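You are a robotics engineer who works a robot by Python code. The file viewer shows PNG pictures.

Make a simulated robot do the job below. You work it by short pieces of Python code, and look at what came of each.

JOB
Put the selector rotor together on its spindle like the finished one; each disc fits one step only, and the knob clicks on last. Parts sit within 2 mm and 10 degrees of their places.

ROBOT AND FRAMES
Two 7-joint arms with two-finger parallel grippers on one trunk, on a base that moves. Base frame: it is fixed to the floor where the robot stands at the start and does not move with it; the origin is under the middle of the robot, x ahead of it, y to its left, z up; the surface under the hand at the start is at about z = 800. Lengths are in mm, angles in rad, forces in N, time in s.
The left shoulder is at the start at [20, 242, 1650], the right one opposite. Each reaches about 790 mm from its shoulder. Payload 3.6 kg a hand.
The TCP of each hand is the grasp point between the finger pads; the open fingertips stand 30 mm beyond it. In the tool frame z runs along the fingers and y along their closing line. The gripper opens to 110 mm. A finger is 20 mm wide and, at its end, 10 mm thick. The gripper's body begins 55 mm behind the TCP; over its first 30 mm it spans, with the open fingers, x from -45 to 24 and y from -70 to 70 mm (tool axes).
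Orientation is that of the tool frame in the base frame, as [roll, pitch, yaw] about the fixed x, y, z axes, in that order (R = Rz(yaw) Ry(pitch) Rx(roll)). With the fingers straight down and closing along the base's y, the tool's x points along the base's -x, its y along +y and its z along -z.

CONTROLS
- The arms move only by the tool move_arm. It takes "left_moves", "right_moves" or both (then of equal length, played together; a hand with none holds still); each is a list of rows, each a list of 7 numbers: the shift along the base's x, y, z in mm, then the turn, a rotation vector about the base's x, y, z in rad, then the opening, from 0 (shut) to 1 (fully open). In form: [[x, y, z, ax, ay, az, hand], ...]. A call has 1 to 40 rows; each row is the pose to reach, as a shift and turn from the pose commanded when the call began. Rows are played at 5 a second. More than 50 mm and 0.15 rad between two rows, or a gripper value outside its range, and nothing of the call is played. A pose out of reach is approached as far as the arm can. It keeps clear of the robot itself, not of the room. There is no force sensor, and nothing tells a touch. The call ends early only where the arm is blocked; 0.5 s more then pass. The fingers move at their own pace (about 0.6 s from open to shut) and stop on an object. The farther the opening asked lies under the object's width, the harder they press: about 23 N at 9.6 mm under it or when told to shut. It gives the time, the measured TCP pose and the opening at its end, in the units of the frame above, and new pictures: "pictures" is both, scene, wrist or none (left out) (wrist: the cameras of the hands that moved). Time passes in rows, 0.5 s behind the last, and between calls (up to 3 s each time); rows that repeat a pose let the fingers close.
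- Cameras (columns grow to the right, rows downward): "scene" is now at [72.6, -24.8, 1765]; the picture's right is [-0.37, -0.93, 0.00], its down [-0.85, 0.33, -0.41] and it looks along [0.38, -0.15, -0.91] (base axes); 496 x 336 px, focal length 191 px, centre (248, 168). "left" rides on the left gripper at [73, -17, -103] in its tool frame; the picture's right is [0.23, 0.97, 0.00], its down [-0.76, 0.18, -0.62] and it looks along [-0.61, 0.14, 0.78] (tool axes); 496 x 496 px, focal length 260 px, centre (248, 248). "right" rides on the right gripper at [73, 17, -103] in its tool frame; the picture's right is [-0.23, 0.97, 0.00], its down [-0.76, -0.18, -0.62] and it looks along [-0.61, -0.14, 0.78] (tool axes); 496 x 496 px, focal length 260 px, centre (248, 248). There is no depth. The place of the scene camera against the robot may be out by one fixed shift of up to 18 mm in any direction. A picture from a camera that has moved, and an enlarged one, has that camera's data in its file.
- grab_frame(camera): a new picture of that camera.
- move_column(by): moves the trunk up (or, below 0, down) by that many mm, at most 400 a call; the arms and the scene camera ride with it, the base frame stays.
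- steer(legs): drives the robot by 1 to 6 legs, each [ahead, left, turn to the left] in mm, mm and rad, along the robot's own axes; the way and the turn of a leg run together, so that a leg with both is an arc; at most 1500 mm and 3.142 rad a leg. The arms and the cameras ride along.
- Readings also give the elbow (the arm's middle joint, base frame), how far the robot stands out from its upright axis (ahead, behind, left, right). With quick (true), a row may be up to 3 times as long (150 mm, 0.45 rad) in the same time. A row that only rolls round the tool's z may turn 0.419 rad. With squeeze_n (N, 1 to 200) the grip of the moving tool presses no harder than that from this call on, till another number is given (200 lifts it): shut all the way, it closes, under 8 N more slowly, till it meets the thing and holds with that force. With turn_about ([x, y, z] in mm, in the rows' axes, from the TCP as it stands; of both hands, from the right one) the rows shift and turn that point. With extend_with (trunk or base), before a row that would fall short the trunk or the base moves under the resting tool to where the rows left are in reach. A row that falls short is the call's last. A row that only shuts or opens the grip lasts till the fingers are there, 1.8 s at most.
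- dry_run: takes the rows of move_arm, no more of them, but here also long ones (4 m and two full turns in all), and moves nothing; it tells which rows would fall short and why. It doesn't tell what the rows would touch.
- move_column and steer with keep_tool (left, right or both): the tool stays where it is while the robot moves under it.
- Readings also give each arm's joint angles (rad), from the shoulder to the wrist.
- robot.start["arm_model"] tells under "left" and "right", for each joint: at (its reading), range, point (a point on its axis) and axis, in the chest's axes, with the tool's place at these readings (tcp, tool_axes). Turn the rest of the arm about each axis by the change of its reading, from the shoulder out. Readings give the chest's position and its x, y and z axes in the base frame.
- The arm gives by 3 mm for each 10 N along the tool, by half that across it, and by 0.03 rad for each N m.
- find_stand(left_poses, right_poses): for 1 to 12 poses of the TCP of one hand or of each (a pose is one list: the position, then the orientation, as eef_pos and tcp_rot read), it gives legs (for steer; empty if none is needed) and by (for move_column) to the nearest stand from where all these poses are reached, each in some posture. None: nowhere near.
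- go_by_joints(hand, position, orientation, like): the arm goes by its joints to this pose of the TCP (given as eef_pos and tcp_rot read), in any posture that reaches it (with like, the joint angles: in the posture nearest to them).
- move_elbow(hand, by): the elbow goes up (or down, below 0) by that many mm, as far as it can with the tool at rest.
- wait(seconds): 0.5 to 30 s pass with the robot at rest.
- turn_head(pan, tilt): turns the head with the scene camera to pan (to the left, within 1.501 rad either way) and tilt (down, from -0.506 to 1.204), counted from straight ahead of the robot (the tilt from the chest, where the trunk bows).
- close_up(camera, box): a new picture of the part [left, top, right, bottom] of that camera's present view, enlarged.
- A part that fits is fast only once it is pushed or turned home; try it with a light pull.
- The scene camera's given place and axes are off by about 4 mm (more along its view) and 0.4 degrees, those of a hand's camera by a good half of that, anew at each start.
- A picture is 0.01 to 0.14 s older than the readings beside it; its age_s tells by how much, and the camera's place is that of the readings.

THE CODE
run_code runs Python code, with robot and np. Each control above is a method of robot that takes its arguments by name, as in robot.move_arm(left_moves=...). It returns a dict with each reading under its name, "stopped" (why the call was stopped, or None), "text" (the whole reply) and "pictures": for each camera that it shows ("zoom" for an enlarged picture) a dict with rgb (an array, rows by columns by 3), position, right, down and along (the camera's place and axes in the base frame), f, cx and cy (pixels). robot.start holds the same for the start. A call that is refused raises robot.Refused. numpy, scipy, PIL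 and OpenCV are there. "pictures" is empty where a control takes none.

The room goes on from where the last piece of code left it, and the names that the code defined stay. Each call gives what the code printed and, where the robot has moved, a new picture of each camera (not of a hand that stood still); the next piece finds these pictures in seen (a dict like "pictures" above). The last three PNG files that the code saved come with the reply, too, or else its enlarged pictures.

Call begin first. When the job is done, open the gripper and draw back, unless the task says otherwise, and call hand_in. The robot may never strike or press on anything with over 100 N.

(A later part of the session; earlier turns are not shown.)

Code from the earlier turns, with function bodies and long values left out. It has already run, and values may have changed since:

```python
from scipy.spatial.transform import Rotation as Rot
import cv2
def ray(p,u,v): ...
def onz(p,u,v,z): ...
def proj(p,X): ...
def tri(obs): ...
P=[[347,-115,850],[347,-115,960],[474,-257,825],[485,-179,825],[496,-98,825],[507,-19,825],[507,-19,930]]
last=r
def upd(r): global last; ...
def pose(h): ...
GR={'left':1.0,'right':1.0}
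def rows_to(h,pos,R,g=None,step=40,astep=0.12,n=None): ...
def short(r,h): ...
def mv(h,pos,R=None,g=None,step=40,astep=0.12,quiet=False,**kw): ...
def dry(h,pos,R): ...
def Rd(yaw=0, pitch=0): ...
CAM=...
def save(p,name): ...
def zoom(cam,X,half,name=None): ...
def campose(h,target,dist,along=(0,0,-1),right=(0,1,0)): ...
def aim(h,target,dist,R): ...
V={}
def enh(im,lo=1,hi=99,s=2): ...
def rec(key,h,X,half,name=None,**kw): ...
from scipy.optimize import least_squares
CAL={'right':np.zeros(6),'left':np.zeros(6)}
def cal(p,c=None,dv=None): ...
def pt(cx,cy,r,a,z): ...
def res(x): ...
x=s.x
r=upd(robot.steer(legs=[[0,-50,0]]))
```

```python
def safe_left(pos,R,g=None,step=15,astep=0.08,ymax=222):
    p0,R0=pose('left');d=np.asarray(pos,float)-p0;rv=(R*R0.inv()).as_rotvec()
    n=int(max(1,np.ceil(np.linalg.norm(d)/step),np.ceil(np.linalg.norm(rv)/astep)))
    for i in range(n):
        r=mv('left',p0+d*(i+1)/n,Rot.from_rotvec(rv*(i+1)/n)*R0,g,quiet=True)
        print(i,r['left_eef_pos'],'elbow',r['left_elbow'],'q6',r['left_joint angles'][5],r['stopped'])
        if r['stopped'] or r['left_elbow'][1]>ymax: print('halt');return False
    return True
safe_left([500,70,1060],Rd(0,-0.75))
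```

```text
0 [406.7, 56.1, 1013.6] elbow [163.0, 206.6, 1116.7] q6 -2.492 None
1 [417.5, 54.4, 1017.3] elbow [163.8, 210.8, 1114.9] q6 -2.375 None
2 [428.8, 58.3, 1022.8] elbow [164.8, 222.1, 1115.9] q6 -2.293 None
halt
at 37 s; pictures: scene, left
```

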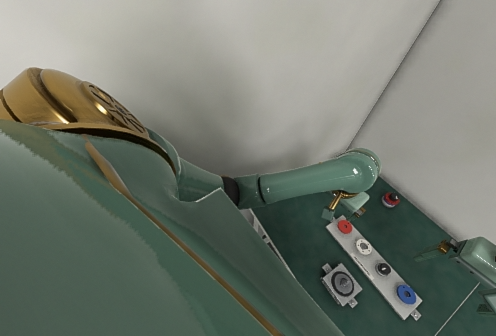

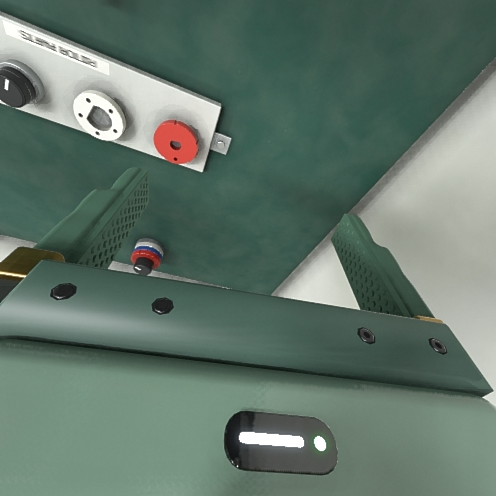

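```python
AM=robot.start['arm_model']
def fk(h,q,chest=None):
    m=AM[h];pts=np.array(m['point'],float);ax=np.array(m['axis'],float);tcp=np.array(m['tcp'],float);T=np.array(m['tool_axes'],float).T
    for i in range(7):
        R=Rot.from_rotvec(ax[i]/np.linalg.norm(ax[i])*(q[i]-m['at'][i])).as_matrix();o=pts[i].copy()
        pts[i+1:]=(pts[i+1:]-o)@R.T+o;ax[i+1:]=ax[i+1:]@R.T;tcp=R@(tcp-o)+o;T=R@T
    C=np.array(last['chest axes']).T;c=np.array(last['chest position']) if chest is None else np.array(chest)
    return C@tcp+c,Rot.from_matrix(C@T),pts@C.T+c
for h in ['left','right']:
    t,R,pts=fk(h,last[h+'_joint angles']);print(t,last[h+'_eef_pos'],R.as_euler('xyz'),last[h+'_tcp_rot'],pts[3],last[h+'_elbow'])
def ik(h,pos,R,q0,ey=None,chest=None):
    rg=np.array(AM[h]['range'])
    def f(q):
        t,Rq,pts=fk(h,q,chest)
        return np.r_[t-pos,(Rq*R.inv()).as_rotvec()*300,0 if ey is None else (pts[3][1]-ey)*0.2,(q-q0)*0.1]
    s=least_squares(f,np.clip(q0,rg[:,0]+.06,rg[:,1]-.06),bounds=(rg[:,0]+.05,rg[:,1]-.05))
    return s.x,np.linalg.norm(s.fun[:6]),fk(h,s.x,chest)[2]
q0=np.array(last['left_joint angles']);print(q0)
for pos,R in [([500,110,1080],Rd(0,-0.8)),([520,120,1120],Rd(0,-1.0))]:
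  for ey in [150,170]:
    q,e,pts=ik('left',np.array(pos,float),R,q0,ey);print(q,e,pts[3],pts[5])
    print(np.array([fk('left',q0+(q-q0)*t)[2][3][1] for t in np.linspace(0,1,6)]))
```

```text
[ 428.56    57.991 1022.251] [428.8, 58.3, 1022.8] [ 3.138  0.217 -3.139] [3.138, 0.218, -3.139] [ 166.997  220.443 1115.839] [164.8, 222.1, 1115.9]
[ 431.639 -207.797 1087.966] [429.8, -208.8, 1087.5] [ 3.135 -0.001 -3.14 ] [3.136, 0.0, -3.141] [ 263.662 -443.417 1253.57 ] [265.1, -443.4, 1251.5]
[ 0.403  0.143 -0.593  1.766  1.047 -2.293  1.466]
[ 0.169 -0.119 -0.177  1.931  0.244 -1.545  0.58 ] 0.00012187182021655819 [ 102.431  150.002 1094.231] [ 363.659  109.906 1212.334]
[220.443 206.17  191.978 177.878 163.883 150.002]
[ 0.183 -0.05  -0.23   1.931  0.279 -1.564  0.665] 0.0001186781289686157 [ 106.777  170.002 1093.178] [ 363.657  109.912 1212.332]
[220.443 210.226 200.074 189.986 179.963 170.002]
[ 0.168 -0.122 -0.148  1.973  0.166 -1.339  0.474] 0.00013580743172940396 [ 102.395  150.002 1094.223] [ 360.088  119.899 1222.612]
[220.443 206.15  191.952 177.856 163.871 150.002]
[ 0.18  -0.052 -0.199  1.973  0.183 -1.358  0.561] 0.00013331944589167391 [ 106.135  170.002 1093.015] [ 360.086  119.905 1222.609]
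[220.443 210.206 200.046 189.962 179.949 170.002]
at 37 s; pictures: none, as the robot has not moved
```

```python
R=Rd(0,-1.0);pos=[520,110,1120]
q,e,pts=ik('left',np.array(pos,float),R,q0,150)
r=upd(robot.go_by_joints(hand='left',position=pos,orientation=list(R.as_euler('xyz')),like=list(q)))
print(r['left_eef_pos'],r['left_elbow'],r['left_joint angles'],r['stopped'])
if not r['stopped'] and r['left_elbow'][1]<190:
  for i in range(4):
    r=upd(robot.move_column(by=-45))
    print(r['chest position'],r['left_eef_pos'],r['left_elbow'],r['right_eef_pos'],r['right_elbow'],r['stopped'])
    if r['stopped'] or r['left_elbow'][1]>205: break
r=upd(robot.turn_head(pan=-0.1,tilt=0.95))
```

```text
Traceback (most recent call last):
  File "code18", line 4, in <module>
    r=upd(robot.go_by_joints(hand='left',position=pos,orientation=list(R.as_euler('xyz')),like=list(q)))
          ~~~~~~~~~~~~~~~~~~^^^^^^^^^^^^^^^^^^^^^^^^^^^^^^^^^^^^^^^^^^^^^^^^^^^^^^^^^^^^^^^^^^^^^^^^^^^
Refused: it found no way there; nothing moved
at 37 s; pictures: scene
```

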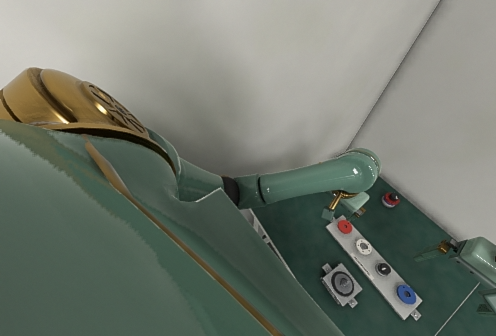

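```python
r=upd(robot.move_elbow(hand='left',by=-30));print(r['left_eef_pos'],r['left_elbow'],r['left_joint angles'],r['stopped'])
q0=np.array(last['left_joint angles'])
for pos,R,ey in [([520,110,1120],Rd(0,-1.0),185),([540,90,1120],Rd(0,-0.9),180),([500,80,1080],Rd(0,-0.7),185)]:
    q,e,pts=ik('left',np.array(pos,float),R,q0,ey);print(q,pts[3])
    print(dry('left',pos,R))
```

```text
[428.7, 58.0, 1023.0] [155.3, 199.4, 1111.2] [0.36, 0.073, -0.513, 1.768, 0.979, -2.321, 1.395] None
[ 0.202  0.005 -0.273  1.964  0.179 -1.381  0.668] [ 112.003  185.002 1093.713]
every row is in reach
[ 0.33  -0.007 -0.323  1.852  0.257 -1.533  0.77 ] [ 149.412  180.001 1106.694]
every row is in reach
[ 0.291  0.014 -0.376  1.871  0.4   -1.76   0.909] [ 137.664  185.001 1101.938]
every row is in reach
at 38 s; pictures: scene
```

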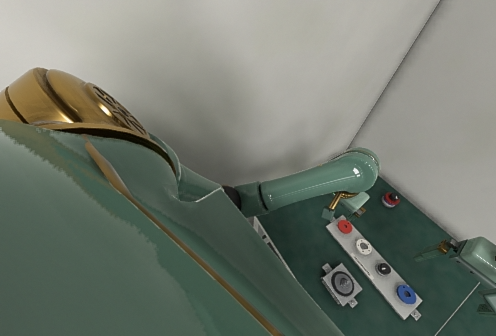

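```python
def tuck(lim=200):
    if last['left_elbow'][1]>lim:
        upd(robot.move_elbow(hand='left',by=-30))
def safe_left(pos,R,g=None,step=15,astep=0.08,ymax=225):
    p0,R0=pose('left');d=np.asarray(pos,float)-p0;rv=(R*R0.inv()).as_rotvec()
    n=int(max(1,np.ceil(np.linalg.norm(d)/step),np.ceil(np.linalg.norm(rv)/astep)))
    for i in range(n):
        r=mv('left',p0+d*(i+1)/n,Rot.from_rotvec(rv*(i+1)/n)*R0,g,quiet=True)
        e=r['left_elbow'][1];tuck()
        print(i,r['left_eef_pos'],'elbow y',e,last['left_elbow'][1],r['stopped'])
        if r['stopped'] or last['left_elbow'][1]>ymax-10: print('halt');return False
    return True
ok=safe_left([520,90,1120],Rd(0,-1.0))
```

```text
0 [436.5, 60.9, 1033.0] elbow y 210.6 184.6 None
1 [448.4, 65.4, 1041.8] elbow y 201.1 201.9 None
2 [455.8, 68.7, 1052.5] elbow y 207.9 172.4 None
3 [462.9, 70.1, 1061.3] elbow y 187.8 187.8 None
4 [475.7, 76.2, 1071.0] elbow y 195.3 195.3 None
5 [485.3, 75.9, 1080.0] elbow y 208.2 209.3 None
6 [491.7, 79.9, 1091.3] elbow y 218.2 192.3 None
7 [501.2, 84.9, 1103.1] elbow y 204.3 204.3 None
8 [510.7, 87.7, 1110.5] elbow y 215.3 178.4 None
9 [518.0, 90.0, 1119.2] elbow y 183.9 183.9 None
at 49 s; pictures: scene, left
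```

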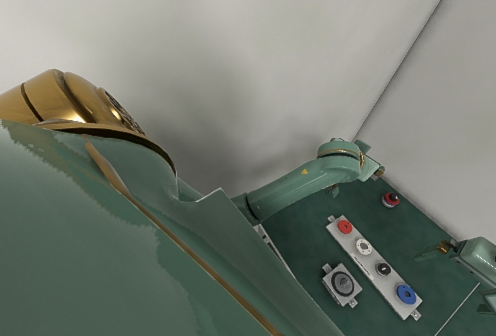

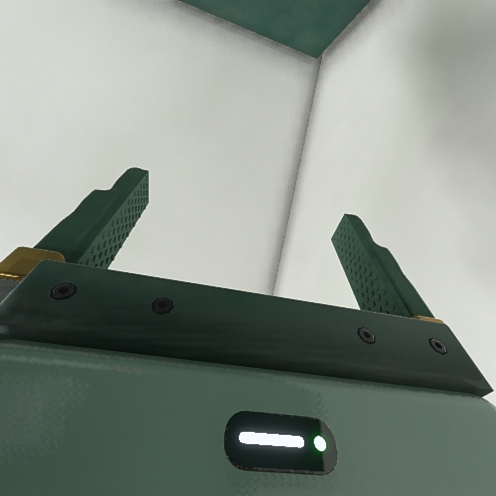

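```python
ok=safe_left([490,140,1150],Rd(0,-1.15))
tuck(190)
if ok:
  for i in range(6):
    r=upd(robot.move_column(by=-30));e=r['left_elbow'];tuck()
    print(r['chest position'],r['left_eef_pos'],e,r['right_eef_pos'],r['right_elbow'],r['stopped'])
    if r['stopped'] or last['left_elbow'][1]>215: break
r=upd(robot.turn_head(pan=0.0,tilt=0.85))
for p in P: print(p,dry('right',np.array(p)+[0,0,25],Rd()))
```

```text
0 [514.0, 99.2, 1124.1] elbow y 193.1 193.1 None
1 [506.8, 110.2, 1133.6] elbow y 204.4 205.9 None
2 [501.8, 118.6, 1137.2] elbow y 213.4 213.4 None
3 [495.6, 130.2, 1142.2] elbow y 221.6 221.6 None
halt
[347, -115, 850] every row is in reach
[347, -115, 960] every row is in reach
[474, -257, 825] every row is in reach
[485, -179, 825] every row is in reach
[496, -98, 825] right hand would fall short: row 7 (row 7: the arm is stretched; short by 18.0 mm and 0.0 rad; the last pose is in reach with the trunk moved by -100.0 mm; with extend_with the robot looks for a place from which the rows are in reach)
[507, -19, 825] right hand would fall short: row 7, 8 (row 7: the arm is stretched; short by 23.0 mm and 0.0 rad; the last pose is in reach with the trunk moved by -200.0 mm; with extend_with the robot looks for a place from which the rows are in reach)
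[507, -19, 930] every row is in reach
at 55 s; pictures: scene, left
```

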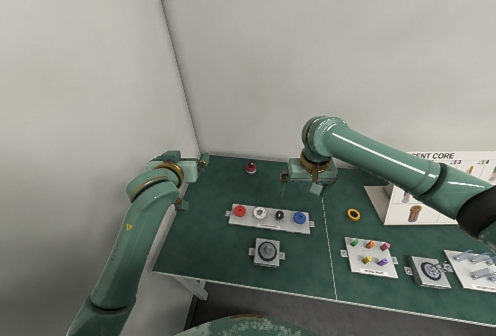

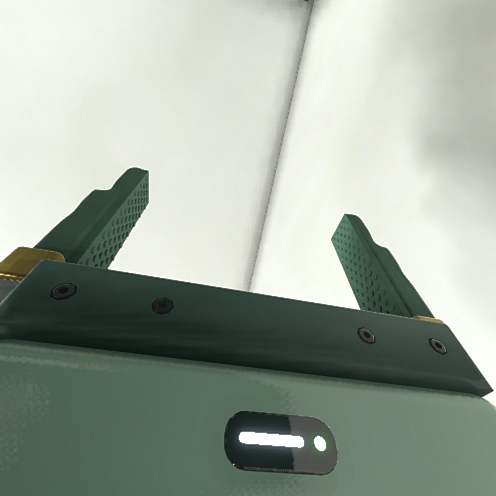

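```python
print(last['left_elbow'],last['left_joint angles'])
pos,R=pose('left');q0=np.array(last['left_joint angles'])
def tuckj(ey=185):
    pos,R=pose('left');q0=np.array(last['left_joint angles'])
    for e_ in [ey,ey+10,ey+20]:
        q,e,pts=ik('left',pos,R,q0,e_)
        try:
            r=upd(robot.go_by_joints(hand='left',position=list(pos),orientation=list(R.as_euler('xyz')),like=list(q)));print('tucked',r['left_elbow'],r['stopped']);return True
        except robot.Refused as ex: print(e_,ex)
    return False
tuckj()
for i in range(9):
    if last['left_elbow'][1]>226: break
    r=upd(robot.move_column(by=-20))
    print(r['chest position'],r['left_eef_pos'],r['left_elbow'],r['right_eef_pos'],r['right_elbow'],r['stopped'])
    if r['stopped']: break
    if r['left_elbow'][1]>212: tuckj()
```

```text
[85.2, 224.6, 1089.2] [0.119, 0.124, -0.307, 2.114, 0.131, -1.302, 0.737]
tucked [71.2, 177.8, 1086.6] None
[11.7, -49.6, 1376.6] [493.4, 129.5, 1122.5] [72.8, 179.0, 1063.4] [430.3, -207.8, 1067.4] [284.6, -456.2, 1290.4] None
[13.1, -49.3, 1357.2] [493.6, 131.6, 1103.8] [73.2, 180.9, 1048.1] [431.8, -208.0, 1047.1] [294.0, -458.1, 1294.8] None
[16.9, -48.5, 1337.0] [493.2, 130.5, 1083.5] [76.6, 180.4, 1027.1] [429.5, -208.6, 1029.0] [297.3, -459.7, 1281.9] None
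[20.3, -48.9, 1319.0] [494.5, 130.7, 1062.6] [71.5, 180.6, 1006.7] [430.7, -207.8, 1007.7] [301.1, -457.1, 1269.3] None
[24.6, -49.4, 1297.1] [494.4, 130.8, 1043.2] [73.9, 175.1, 984.6] [430.5, -208.7, 988.3] [304.9, -461.5, 1250.7] None
[27.1, -50.1, 1277.8] [495.6, 131.6, 1023.0] [75.0, 176.0, 962.8] [430.9, -207.1, 967.8] [309.4, -457.8, 1233.4] None
[32.5, -49.8, 1259.0] [494.1, 129.5, 1002.7] [75.2, 176.2, 945.9] [430.4, -206.6, 946.9] [311.9, -463.1, 1213.9] None
[38.4, -49.5, 1239.1] [494.3, 130.4, 983.1] [74.6, 180.4, 922.9] [431.3, -206.5, 927.4] [318.0, -462.5, 1198.5] None
[44.0, -48.8, 1217.4] [493.4, 130.7, 963.9] [76.4, 177.4, 901.4] [431.9, -208.3, 908.2] [320.6, -465.6, 1178.0] None
at 65 s; pictures: scene, right, left
```

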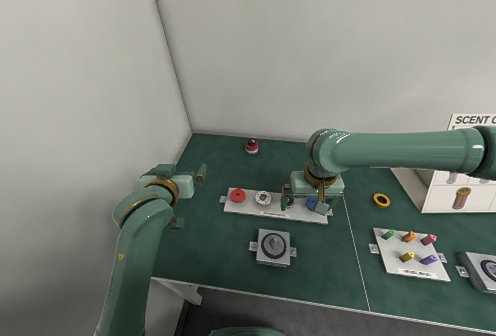

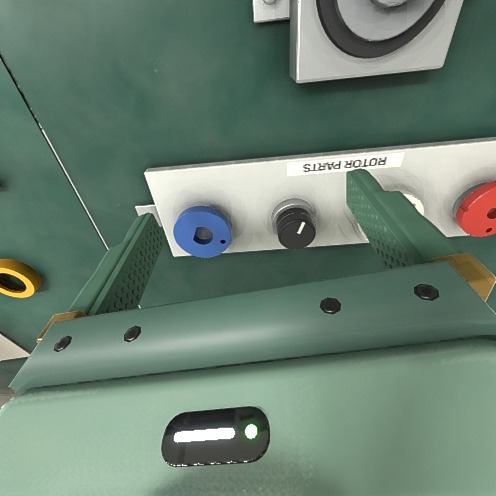

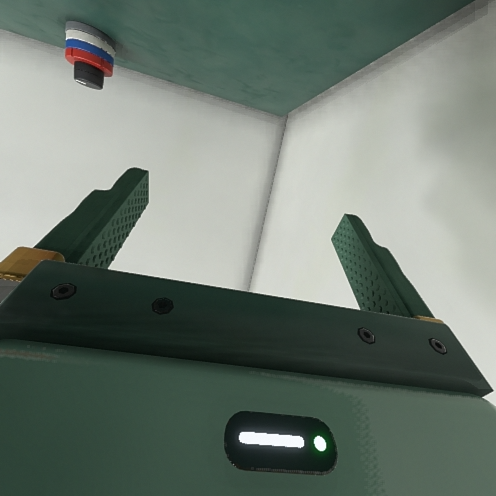

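```python
z=robot.close_up(camera='left',box=[48,12,132,96])['pictures']['zoom'];z['h']='left';V['samp_l']=z
save(cv2.resize(z['rgb'][::-1,::-1],None,fx=2,fy=2,interpolation=cv2.INTER_CUBIC),'a.png')
for p in P: print(p,dry('right',np.array(p)+[0,0,25],Rd()))
PARTS=dict(blue=np.array([474.5,-257,828]),knob=np.array([485,-178.5,835]),white=np.array([496,-98,828]),red=np.array([507,-19,828]))
def rec(key,h,X,half,name=None):
    z=zoom(h,X,half); z['h']=h; z['tcp'],z['R']=pose(h); V[key]=z
    if name: save(cv2.resize(z['rgb'],None,fx=2,fy=2,interpolation=cv2.INTER_CUBIC),name)
    return z
rec('blue_a','right',PARTS['blue'],41,'b.png');rec('knob_a','right',PARTS['knob'],41,'c.png')
```

```text
[347, -115, 850] every row is in reach
[347, -115, 960] every row is in reach
[474, -257, 825] every row is in reach
[485, -179, 825] every row is in reach
[496, -98, 825] every row is in reach
[507, -19, 825] every row is in reach
[507, -19, 930] every row is in reach
at 65 s; pictures: scene, a.png, b.png, c.png
```

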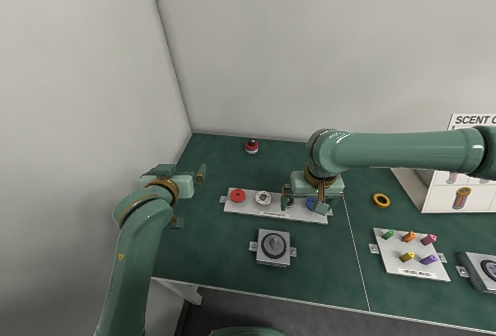

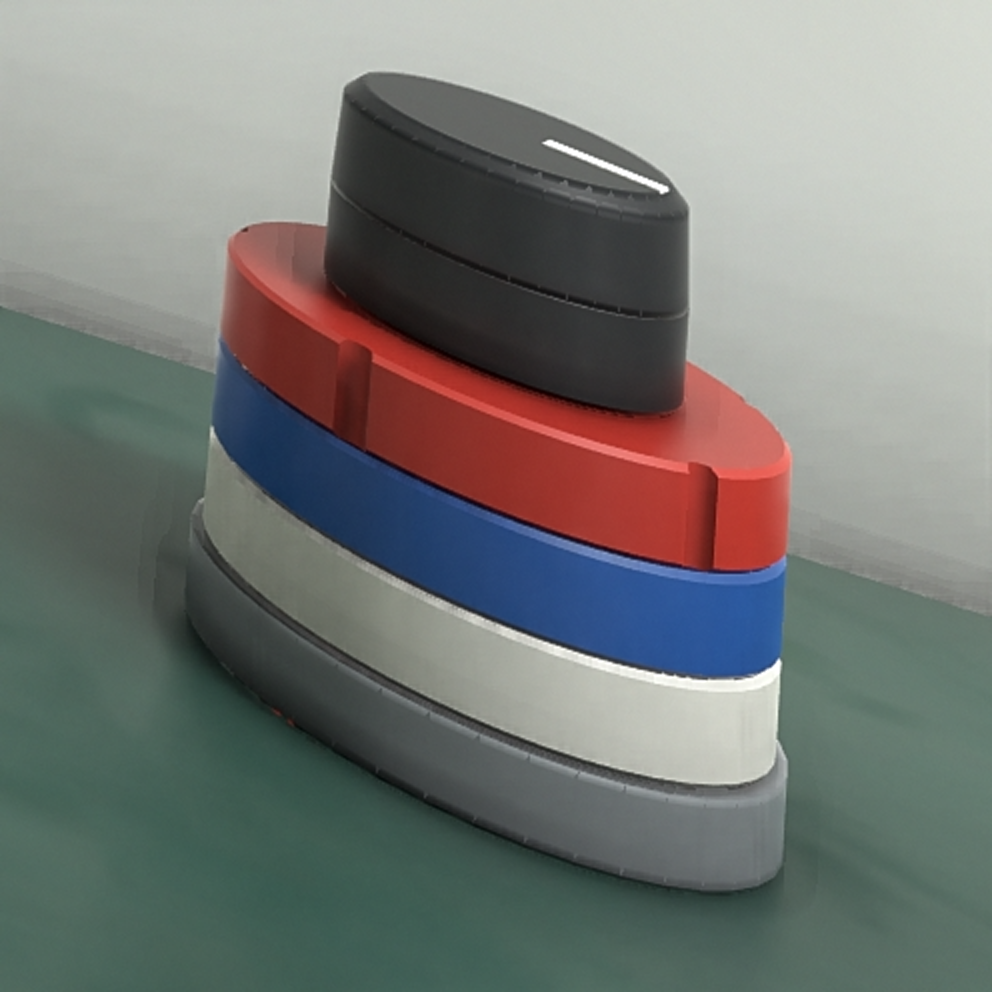

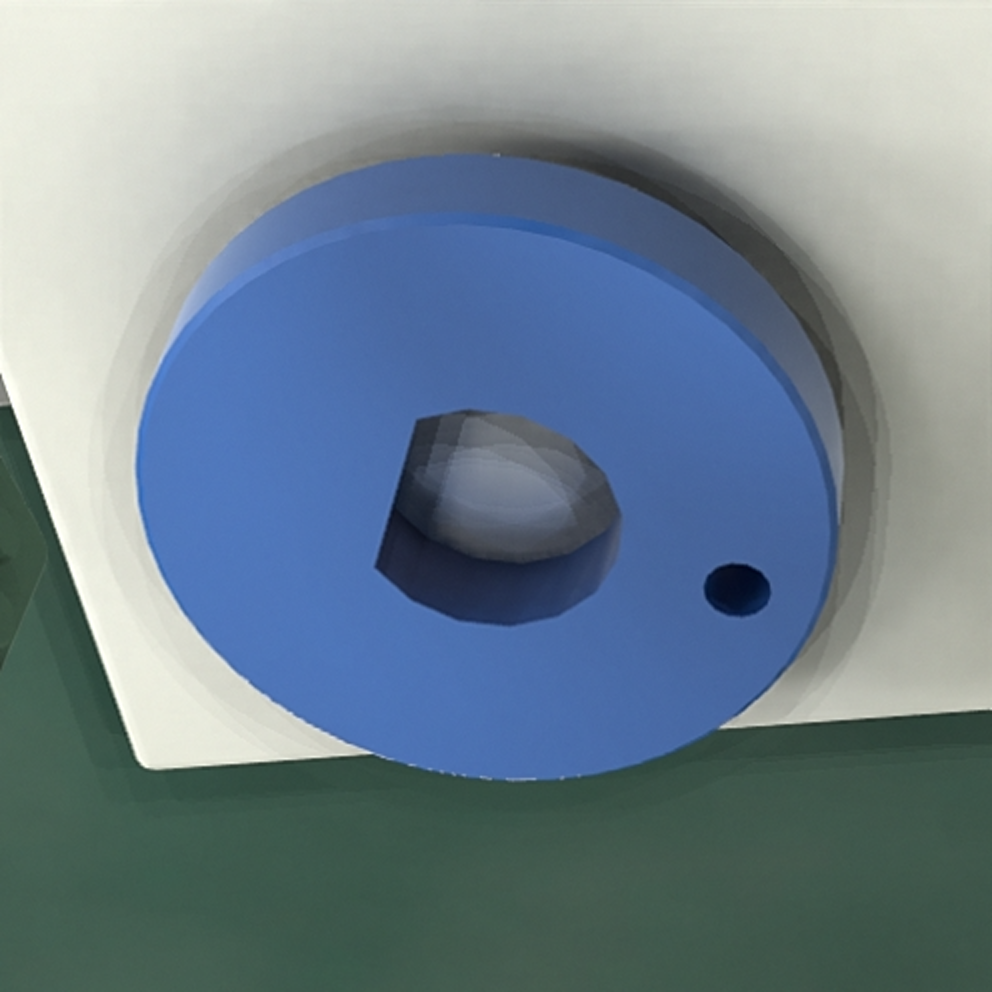

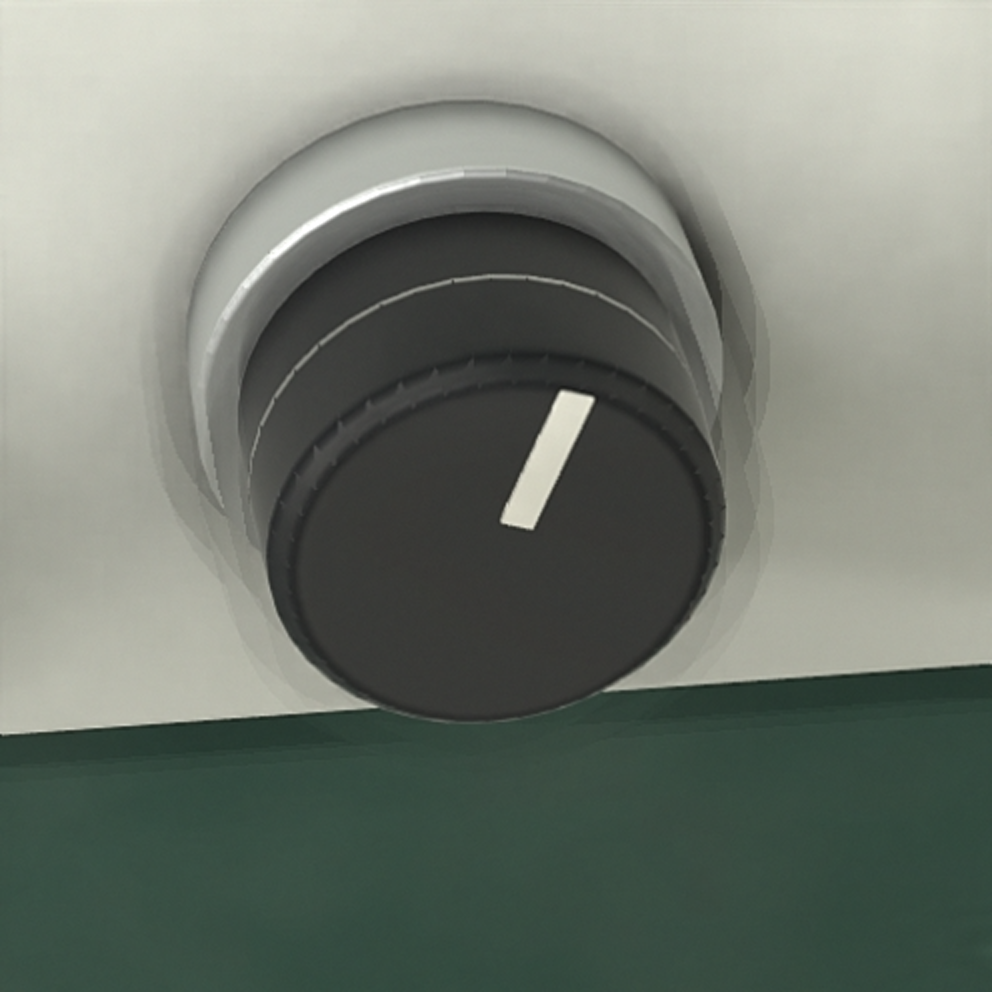

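```python
def two_views(n):
    X=PARTS[n]
    mv('right',[X[0]-55,X[1]+12,905],Rd(0),quiet=True);rec(n+'_b','right',X,41)
    mv('right',[X[0]+55,X[1]-15,915],Rd(0));rec(n+'_t','right',X,46)
mv('right',[431,-208,925],Rd(0),quiet=True)
for n in ['blue','knob','white']: two_views(n)
X=PARTS['red']
mv('right',[X[0]-55,X[1]-20,905],Rd(0));rec('red_b','right',X,43)
print(dry('right',[X[0]+30,X[1]-25,915],Rd(0)))
mv('right',[X[0]+30,X[1]-25,915],Rd(0));rec('red_t','right',X,46)
def tile(keys,name,s=1):
    ims=[V[k]['rgb'] for k in keys]
    while len(ims)%2: ims.append(ims[0]*0)
    im=np.vstack([np.hstack(ims[i:i+2]) for i in range(0,len(ims),2)])
    save(im,name)
tile(['white_b','white_t','blue_b','blue_t'],'a.png');tile(['red_b','red_t','knob_b','knob_t'],'b.png')
```

```text
right [526.2, -271.8, 914.0] [-3.14, 0.003, 3.141] gap 110.2 stopped None ["right joints allow a turn about the tool's z of: [1.745, -4.363]"]
right [540.0, -193.1, 913.5] [3.136, -0.007, 3.141] gap 110.2 stopped None ["right joints allow a turn about the tool's z of: [1.92, -4.538]"]
right [552.0, -111.9, 916.4] [-3.136, -0.009, -3.136] gap 110.2 stopped None ["right joints allow a turn about the tool's z of: [1.92, -4.538]"]
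right [452.4, -40.3, 902.9] [3.14, 0.004, 3.14] gap 110.2 stopped None ["right joints allow a turn about the tool's z of: [1.571, -5.061]"]
every row is in reach
right [535.1, -45.7, 915.9] [3.14, 0.004, 3.14] gap 110.2 stopped None ["right joints allow a turn about the tool's z of: [1.745, -4.538]"]
at 75 s; pictures: scene, right, a.png, b.png
```

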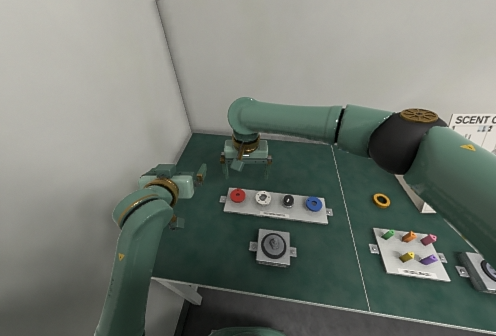

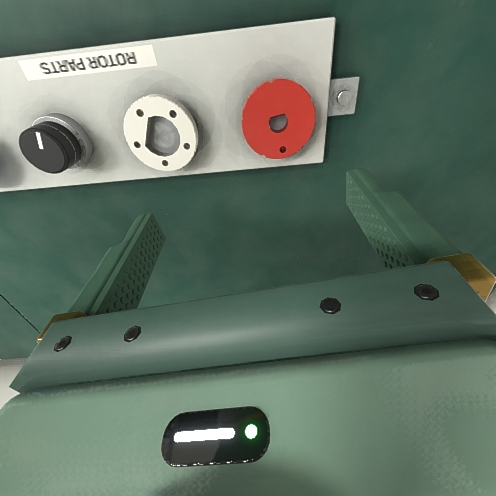

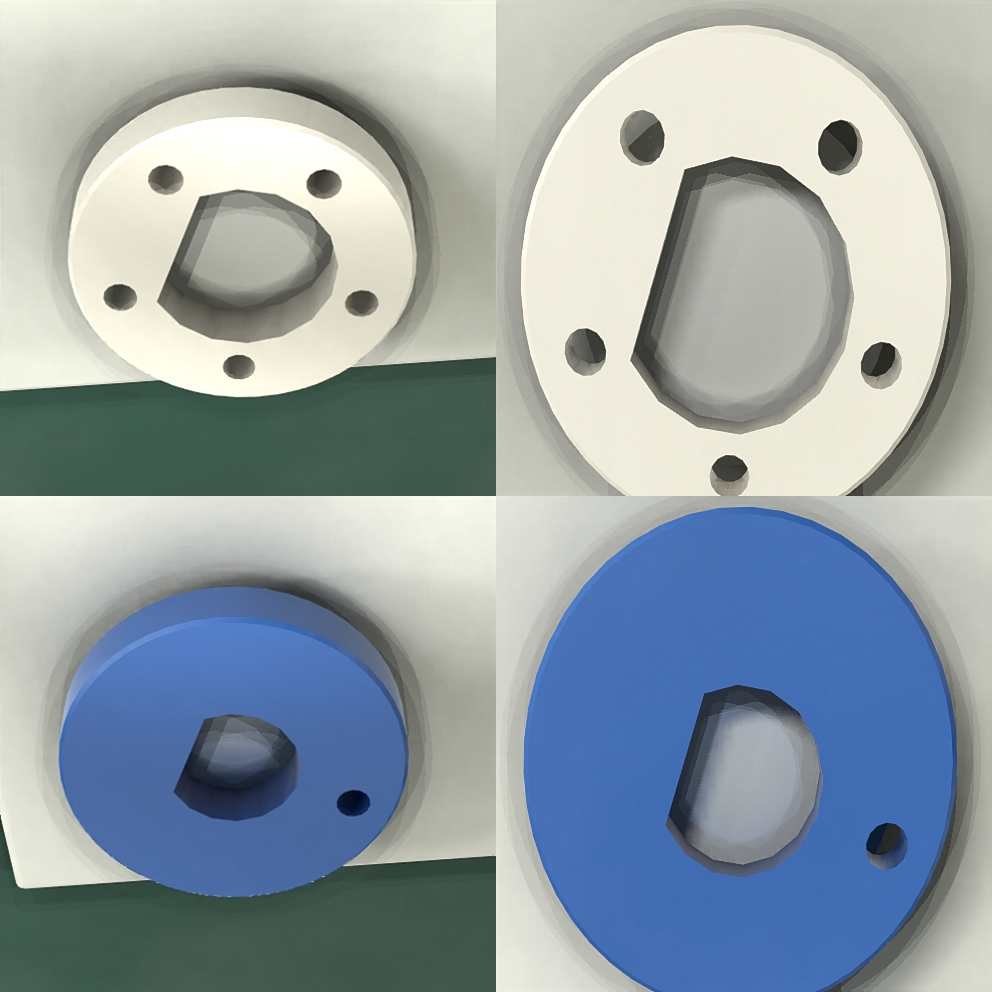

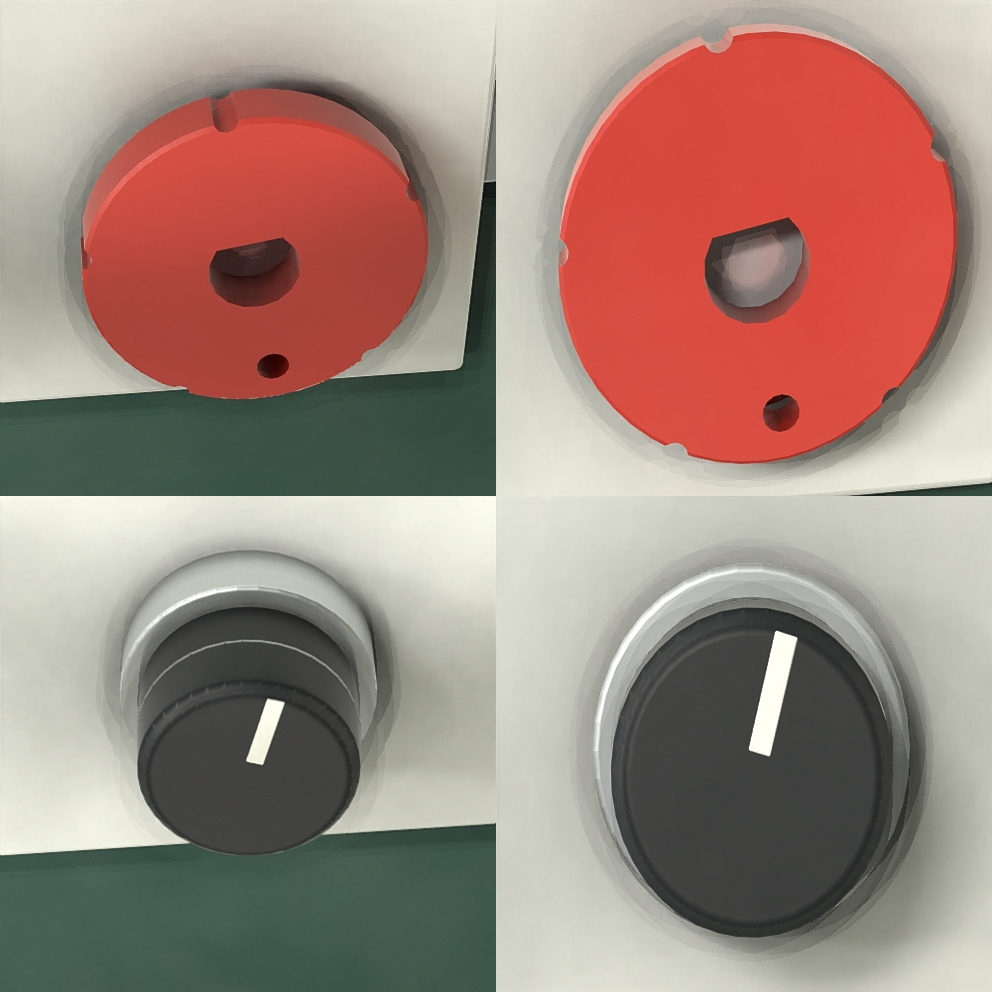

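```python
def ang(v): return np.degrees(np.arctan2(v[1],v[0]))
def wrap(a): return (a+180)%360-180
def fitdisc(obs,X0):
    # obs: {view:(corners(2),hole rim pts,outer pts)}
    def f(x):
        cx,cy,z,rh,ro,a,ha=x;o=[]
        for k,(cs,hr,ou) in obs.items():
            q=cal(V[k])
            for (u,v),sd in zip(cs,(-1,1)): o+=list((onz(q,u,v,z)-pt(cx,cy,rh,a+sd*ha,z))[:2])
            for u,v in hr: o.append(np.linalg.norm(onz(q,u,v,z)[:2]-[cx,cy])-rh)
            for u,v in ou: o.append(np.linalg.norm(onz(q,u,v,z-0.6)[:2]-[cx,cy])-ro)
        return np.array(o)
    k=list(obs)[0];q=cal(V[k]);m=(onz(q,*obs[k][0][0],X0[2])+onz(q,*obs[k][0][1],X0[2]))/2
    s=least_squares(f,np.r_[X0,10,25,ang(m-X0),45]);return s.x,np.abs(s.fun).max()
def sh(L,du,dv): return [(u-du,v-dv) for u,v in L]
OB=dict(
white={'white_b':([(200,196),(157,302)],[(239,189),(338,259),(243,343),(316,213),(284,335)],[(68,250),(416,250),(240,397)]),
 'white_t':tuple(sh(L,496,0) for L in ([(685,170),(630,360)],[(732,156),(854,296),(740,434),(820,190),(697,427)],[(521,280),(951,280)]))},
blue={'blue_b':tuple(sh(L,0,496) for L in ([(204,719),(174,792)],[(232,714),(298,769),(236,820)],[(59,760),(408,755),(235,897)])),
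 'blue_t':tuple(sh(L,496,496) for L in ([(704,694),(666,823)],[(737,685),(822,770),(741,877)],[(524,762),(957,765)]))},
red={'red_b':([(285,237),(217,250)],[(209,273),(299,263),(251,307)],[(82,255),(428,240),(250,399)]),
 'red_t':tuple(sh(L,496,0) for L in ([(789,217),(712,238)],[(705,272),(809,265),(752,323)],[(559,265),(957,230),(750,464)]))})
FIT={}
for n in OB:
    FIT[n],e=fitdisc(OB[n],PARTS[n]);print(n,FIT[n],e)
kb=sh([(268,698),(285,702),(246,761),(262,766)],0,496);kt=sh([(775,631),(797,636),(748,750),(769,756)],496,496)
KP=np.array([tri([(cal(V['knob_b']),*a),(cal(V['knob_t']),*b)])[0] for a,b in zip(kb,kt)]);print(KP,ang(KP[0]+KP[1]-KP[2]-KP[3]))
def circ(Pn):
    Pn=np.array(Pn)[:,:2];A=np.c_[2*Pn,np.ones(len(Pn))];s=np.linalg.lstsq(A,(Pn**2).sum(1),rcond=None)[0]
    return s[:2],np.sqrt(s[2]+s[:2]@s[:2])
zk=KP[:,2].mean()
print(circ([onz(cal(V['knob_b']),u,v-496,zk-1.5) for u,v in [(137,770),(361,768),(248,855),(248,681)]]),circ([onz(cal(V['knob_t']),u-496,v-496,zk-1.5) for u,v in [(611,785),(892,765),(750,937),(750,607)]]))
```

```text
white [ 500.293  -99.84   824.489   14.039   25.379 -122.898   45.436] 0.5408997281309027
blue [ 476.671 -258.589  828.134    9.486   24.913 -123.027   45.113] 1.0765571701001342
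red [507.517 -17.959 830.8     6.517  24.56  179.729  46.008] 0.550536381183143
[[ 474.904 -172.979  837.382]
 [ 475.82  -170.86   837.733]
 [ 484.402 -178.117  837.589]
 [ 485.403 -176.06   838.067]] 151.55285812138902
(array([ 487.282, -178.819]), np.float64(15.452740455150881)) (array([ 487.655, -178.007]), np.float64(15.513290442318077))
at 75 s; pictures: none, as the robot has not moved
```

```python
from scipy.optimize import minimize
SP=np.array([346.3,-118.2,855])
GP=np.array([[sx,sy,30] for sx in(-10,10) for sy in(-66,66)]+[[sx,sy,sz] for sx in(-45,30) for sy in(-72,72) for sz in(-55,-95)]+[[73+a,-17+b,-103+c] for a in(-5,28) for b in(-28,28) for c in(-25,20)],float)
def wall(Pn): Pn=np.atleast_2d(Pn);return 279-(Pn[:,0]-295)*0.1226-Pn[:,1]
def info(q):
    t,R,pts=fk('left',q);c,cr,cd,ca=CAM['left'];C=t+R.apply(c);d=SP-C;dl=R.inv().apply(d)
    u=248+260*(dl@cr)/(dl@ca);v=248+260*(dl@cd)/(dl@ca)
    G=t+R.apply(GP)
    return dict(t=t,R=R,C=C,u=u,v=v,dist=np.linalg.norm(d),el=np.degrees(np.arcsin(-d[2]/np.linalg.norm(d))),az=ang(d),zmin=G[:,2].min(),wall=min(wall(G).min(),wall(pts[5])[0]-55),
      dsp=np.linalg.norm(G[:,:2]-SP[:2],axis=1).min(),dred=np.linalg.norm(G[:,:2]-[507,-19],axis=1).min(),elbow=pts[3],wrist=pts[5])
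def hinge(a): return max(0,a)
def resl(q):
    i=info(q)
    return np.array([(i['u']-250)/25,hinge(i['v']-225)/5,hinge(100-i['v'])/10,(i['dist']-280)/25,(i['el']-15)/3,(i['az']+90)/8,hinge(845-i['zmin'])/3,hinge(45-i['wall'])/3,hinge(140-i['dsp'])/3,hinge(135-i['dred'])/3,(i['elbow'][1]-185)/5,hinge(abs(q[5])-2.25)/.05,hinge(q[3]-2.35)/.03,*((q-qL)/1.5)])
qL=np.array(last['left_joint angles']);rg=np.array(AM['left']['range'])
rng=np.random.default_rng(0);best=[]
for k in range(14):
    s=least_squares(resl,np.clip(qL+rng.normal(size=7)*[.2,.1,.3,.2,1,.6,1.2],rg[:,0]+.16,rg[:,1]-.16),bounds=(rg[:,0]+.15,rg[:,1]-.15),max_nfev=60);best.append((s.cost,s.x))
best.sort(key=lambda a:a[0])
for c,q in best[:1]+best[4:5]+best[9:10]:
    print(round(c,1),q,{k:np.round(v,0) for k,v in info(q).items() if k!='R'})
print(qL)
```

```text
2.7 [-0.108 -0.02  -0.046  2.362  1.54  -2.258 -0.621] {'t': array([313.,  50., 897.]), 'C': array([298., 175., 920.]), 'u': np.float64(258.0), 'v': np.float64(225.0), 'dist': np.float64(304.0), 'el': np.float64(12.0), 'az': np.float64(-81.0), 'zmin': np.float64(850.0), 'wall': np.float64(47.0), 'dsp': np.float64(140.0), 'dred': np.float64(134.0), 'elbow': array([ 21., 185., 905.]), 'wrist': array([ 280.,  179., 1034.])}
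5.4 [-0.417 -0.026 -0.     2.363  1.31  -1.199 -2.123] {'t': array([335.,  55., 917.]), 'C': array([316., 181., 923.]), 'u': np.float64(200.0), 'v': np.float64(226.0), 'dist': np.float64(308.0), 'el': np.float64(13.0), 'az': np.float64(-84.0), 'zmin': np.float64(844.0), 'wall': np.float64(44.0), 'dsp': np.float64(139.0), 'dred': np.float64(135.0), 'elbow': array([-71., 185., 933.]), 'wrist': array([215., 190., 976.])}
23.6 [ 1.112  0.053 -1.185  0.842 -0.176 -1.922  1.149] {'t': array([ 685.,  152., 1019.]), 'C': array([575., 123., 962.]), 'u': np.float64(287.0), 'v': np.float64(84.0), 'dist': np.float64(349.0), 'el': np.float64(18.0), 'az': np.float64(-133.0), 'zmin': np.float64(923.0), 'wall': np.float64(42.0), 'dsp': np.float64(303.0), 'dred': np.float64(132.0), 'elbow': array([ 331.,  183., 1053.]), 'wrist': array([558.,  13., 992.])}
[ 0.07  -0.024 -0.218  2.232  0.105 -1.272  0.538]
at 75 s; pictures: none, as the robot has not moved
```

```python
mv('right',[470,-170,950],Rd(0))
qT=best[0][1]
for t in np.linspace(0,1,11):
    i=info(qL+(qT-qL)*t);print(round(t,1),np.round(i['t']),round(i['zmin']),round(i['wall']),round(i['dsp']),np.round(i['elbow']),np.round(i['wrist']))
```

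```text
right [470.6, -170.5, 951.1] [3.14, 0.001, 3.14] gap 110.2 stopped None ["right joints allow a turn about the tool's z of: [1.745, -5.236]"]
0.0 [494. 132. 963.] 907 53 184 [ 76. 179. 902.] [ 323.  130. 1045.]
0.1 [481. 124. 945.] 899 62 182 [ 71. 180. 902.] [ 319.  135. 1043.]
0.2 [466. 114. 929.] 894 64 175 [ 65. 180. 902.] [ 315.  140. 1042.]
0.3 [450. 104. 917.] 883 67 166 [ 60. 181. 902.] [ 311.  145. 1040.]
0.4 [432.  94. 907.] 871 71 152 [ 54. 182. 902.] [ 307.  150. 1039.]
0.5 [412.  84. 900.] 863 68 143 [ 49. 182. 902.] [ 303.  155. 1038.]
0.6 [393.  74. 896.] 858 64 133 [ 43. 183. 903.] [ 299.  160. 1037.]
0.7 [372.  66. 894.] 854 59 132 [ 38. 184. 903.] [ 294.  165. 1036.]
0.8 [352.  59. 893.] 852 55 141 [ 32. 184. 904.] [ 290.  170. 1035.]
0.9 [332.  54. 895.] 851 51 156 [ 26. 185. 904.] [ 285.  174. 1034.]
1.0 [313.  50. 897.] 850 47 140 [ 21. 185. 905.] [ 280.  179. 1034.]
at 77 s; pictures: scene, right
```

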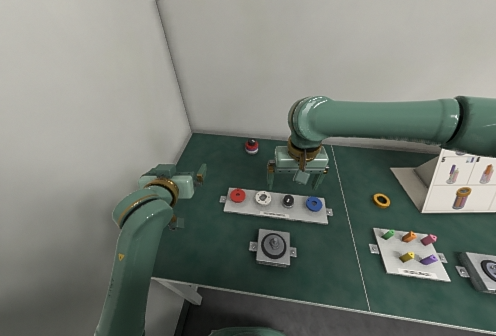

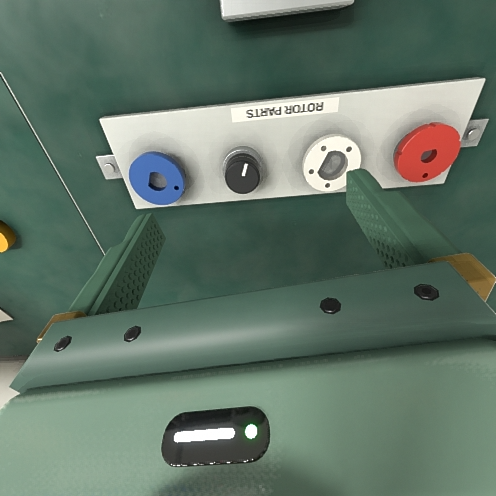

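```python
def left_joint_path(qa,qb,n):
    for t in np.linspace(0,1,n+1)[1:]:
        q=qa+(qb-qa)*t;p_,R_,pts=fk('left',q)
        r=upd(robot.go_by_joints(hand='left',position=list(p_),orientation=list(R_.as_euler('xyz')),like=list(q)))
        print(r['left_eef_pos'],r['left_elbow'],r['left_joint angles'],r['stopped'])
        if r['stopped'] or r['left_elbow'][1]>215: return False
    return True
left_joint_path(qL,qT,5)
rec('sp_L','left',SP,41,'a.png');None
```

```text
[467.0, 115.4, 928.7] [66.7, 181.1, 901.7] [0.037, -0.021, -0.182, 2.262, 0.401, -1.478, 0.307] None
[431.0, 93.4, 905.1] [54.9, 191.7, 903.9] [-0.002, 0.012, -0.169, 2.285, 0.674, -1.648, 0.105] None
[393.3, 73.7, 894.1] [45.7, 170.7, 901.6] [-0.038, -0.059, -0.098, 2.314, 0.963, -1.895, -0.173] None
[351.3, 59.4, 891.1] [30.3, 202.7, 903.2] [-0.072, 0.042, -0.11, 2.337, 1.251, -2.011, -0.361] None
[312.7, 51.3, 896.4] [21.9, 186.4, 905.3] [-0.106, -0.016, -0.042, 2.367, 1.55, -2.258, -0.616] None
at 82 s; pictures: scene, left, a.png
```

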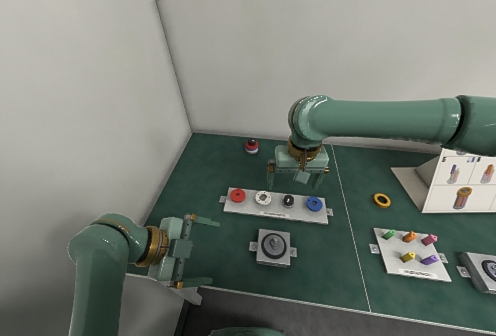

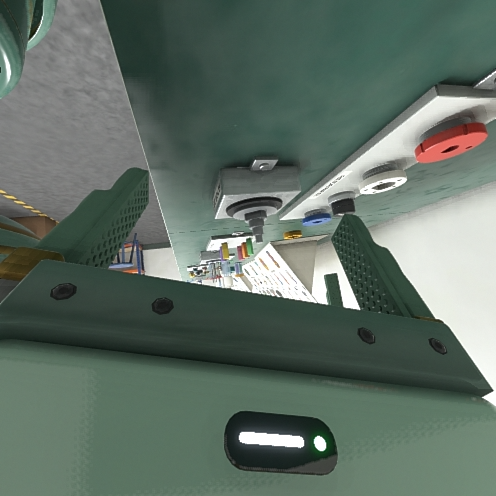

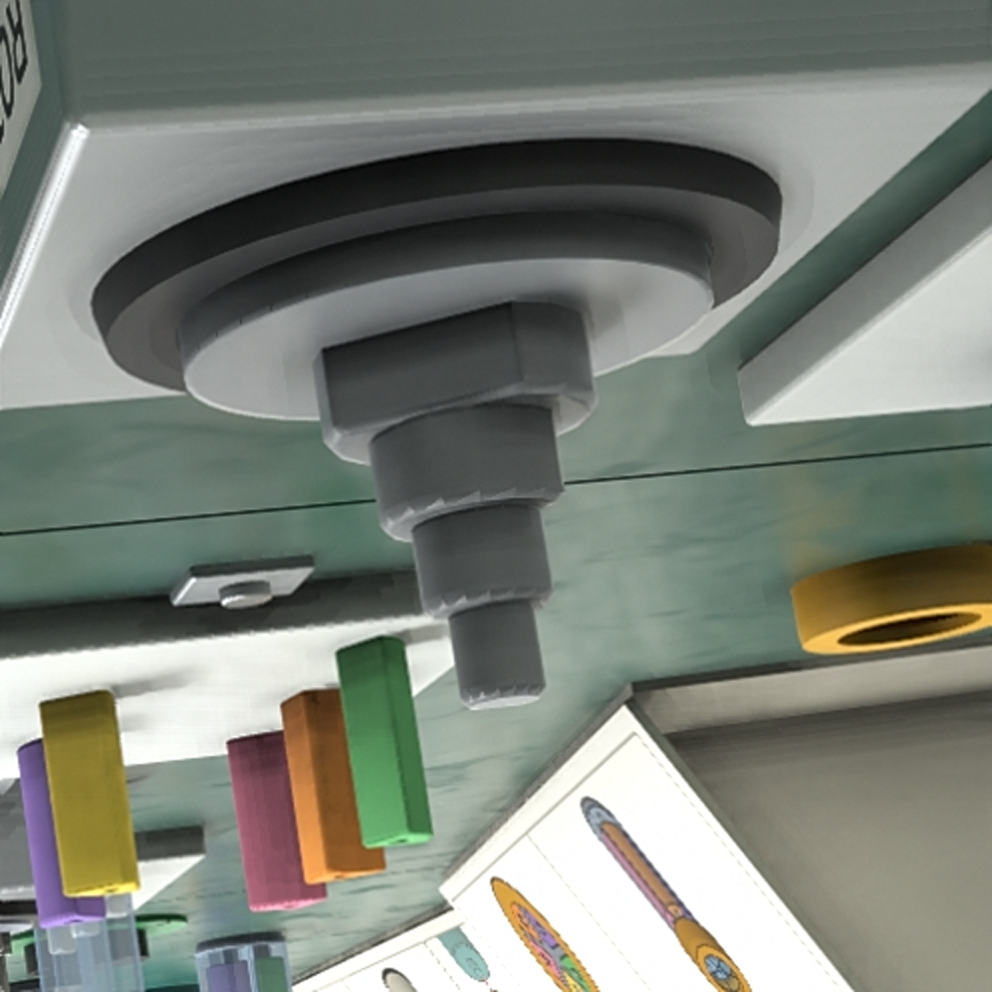

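```python
CMD=list(pose('right'));LOG=[]
def cm(pos=None,R=None,g=None,step=40,astep=0.12,hold=0,quiet=False,**kw):
    pos=CMD[0] if pos is None else np.asarray(pos,float);R=CMD[1] if R is None else R
    d=pos-CMD[0];rv=(R*CMD[1].inv()).as_rotvec()
    n=int(max(1,np.ceil(np.linalg.norm(d)/step),np.ceil(np.linalg.norm(rv)/astep)))
    if g is not None: GR['right']=g
    rows=[list(d*(i+1)/n)+list(rv*(i+1)/n)+[GR['right']] for i in range(n)];rows+=[rows[-1]]*hold
    r=upd(robot.move_arm(right_moves=rows,**kw))
    p,Rm=pose('right')
    ex=[l for l in r['text'].split('\n') if not any(l.startswith(k) for k in ['clock','left_','right_','trunk travel','robot x','stands out','chest','head pan','right joints allow'])]
    if r['stopped'] or ex: print('!!',r['stopped'],ex)
    if r['stopped']: CMD[0],CMD[1]=p,Rm
    else: CMD[0],CMD[1]=pos.copy(),R
    e=p-pos;er=(Rm*R.inv()).as_rotvec();LOG.append((pos.copy(),e,er,fk('right',r['right_joint angles'],CH0)[0]-pos))
    if not quiet: print('cmd',np.round(pos,1),'err',np.round(e,1),'rot',np.round(er,3),'gap',r['right_finger_gap'],'chest z',r['chest position'][2])
    return r
CH0=np.array(last['chest position'])
def rectify(p,O,e1,e2,half,scale):
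    n=int(2*half*scale);g=(np.arange(n)+0.5)/scale-half
    X=O+g[None,:,None]*e1+g[:,None,None]*e2
    uv=proj(p,X.reshape(-1,3)).reshape(n,n,2).astype(np.float32)-0.5
    return cv2.remap(p['rgb'],uv[...,0],uv[...,1],cv2.INTER_CUBIC)
def side(X,name=None,half=40,hp=41,key='side',grid=True):
    X=np.array(X,float);z=cal(rec(key,'left',X,hp));z['position']=z['position']+LOFF
    d=X-z['position'];d[2]=0;d/=np.linalg.norm(d);e1=np.cross(d,[0,0,1.]);sc=992/(2*half)
    im=rectify(z,X,e1,np.array([0,0,-1.]),half,sc).copy()
    if grid:
        for zz in range(int(X[2]-half)+1,int(X[2]+half)+1):
            v=int((X[2]-zz+half)*sc);L=22 if zz%5==0 else 9
            cv2.line(im,(0,v),(L,v),(255,255,0),1);cv2.line(im,(991-L,v),(991,v),(255,255,0),1)
            if zz%10==0: cv2.putText(im,str(zz),(25,v+5),0,0.5,(255,255,0),1)
        for v in range(0,992,16): cv2.line(im,(496,v),(496,v+4),(0,255,255),1)
    if name: save(im,name)
    return im,e1
LOFF=np.zeros(3)
W=np.array([499.5,-99.8,828.])
cm([W[0]-20,W[1],945],Rd(0));cm([W[0],W[1],925],Rd(0),g=0.62)
print(dry('right',[W[0],W[1],925],Rd(2.1)))
im,e1=side(SP,'a.png');print(e1)
```

```text
cmd [479.5 -99.8 945. ] err [ 0.3  1.4 -0.3] rot [-0.003  0.002  0.005] gap 110.2 chest z 1215.0
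cmd [499.5 -99.8 925. ] err [-2.4  1.7 -0.5] rot [-0.004  0.006  0.008] gap 68.1 chest z 1215.0
every row is in reach
[-0.986 -0.167  0.   ]
at 84 s; pictures: scene, right, a.png
```

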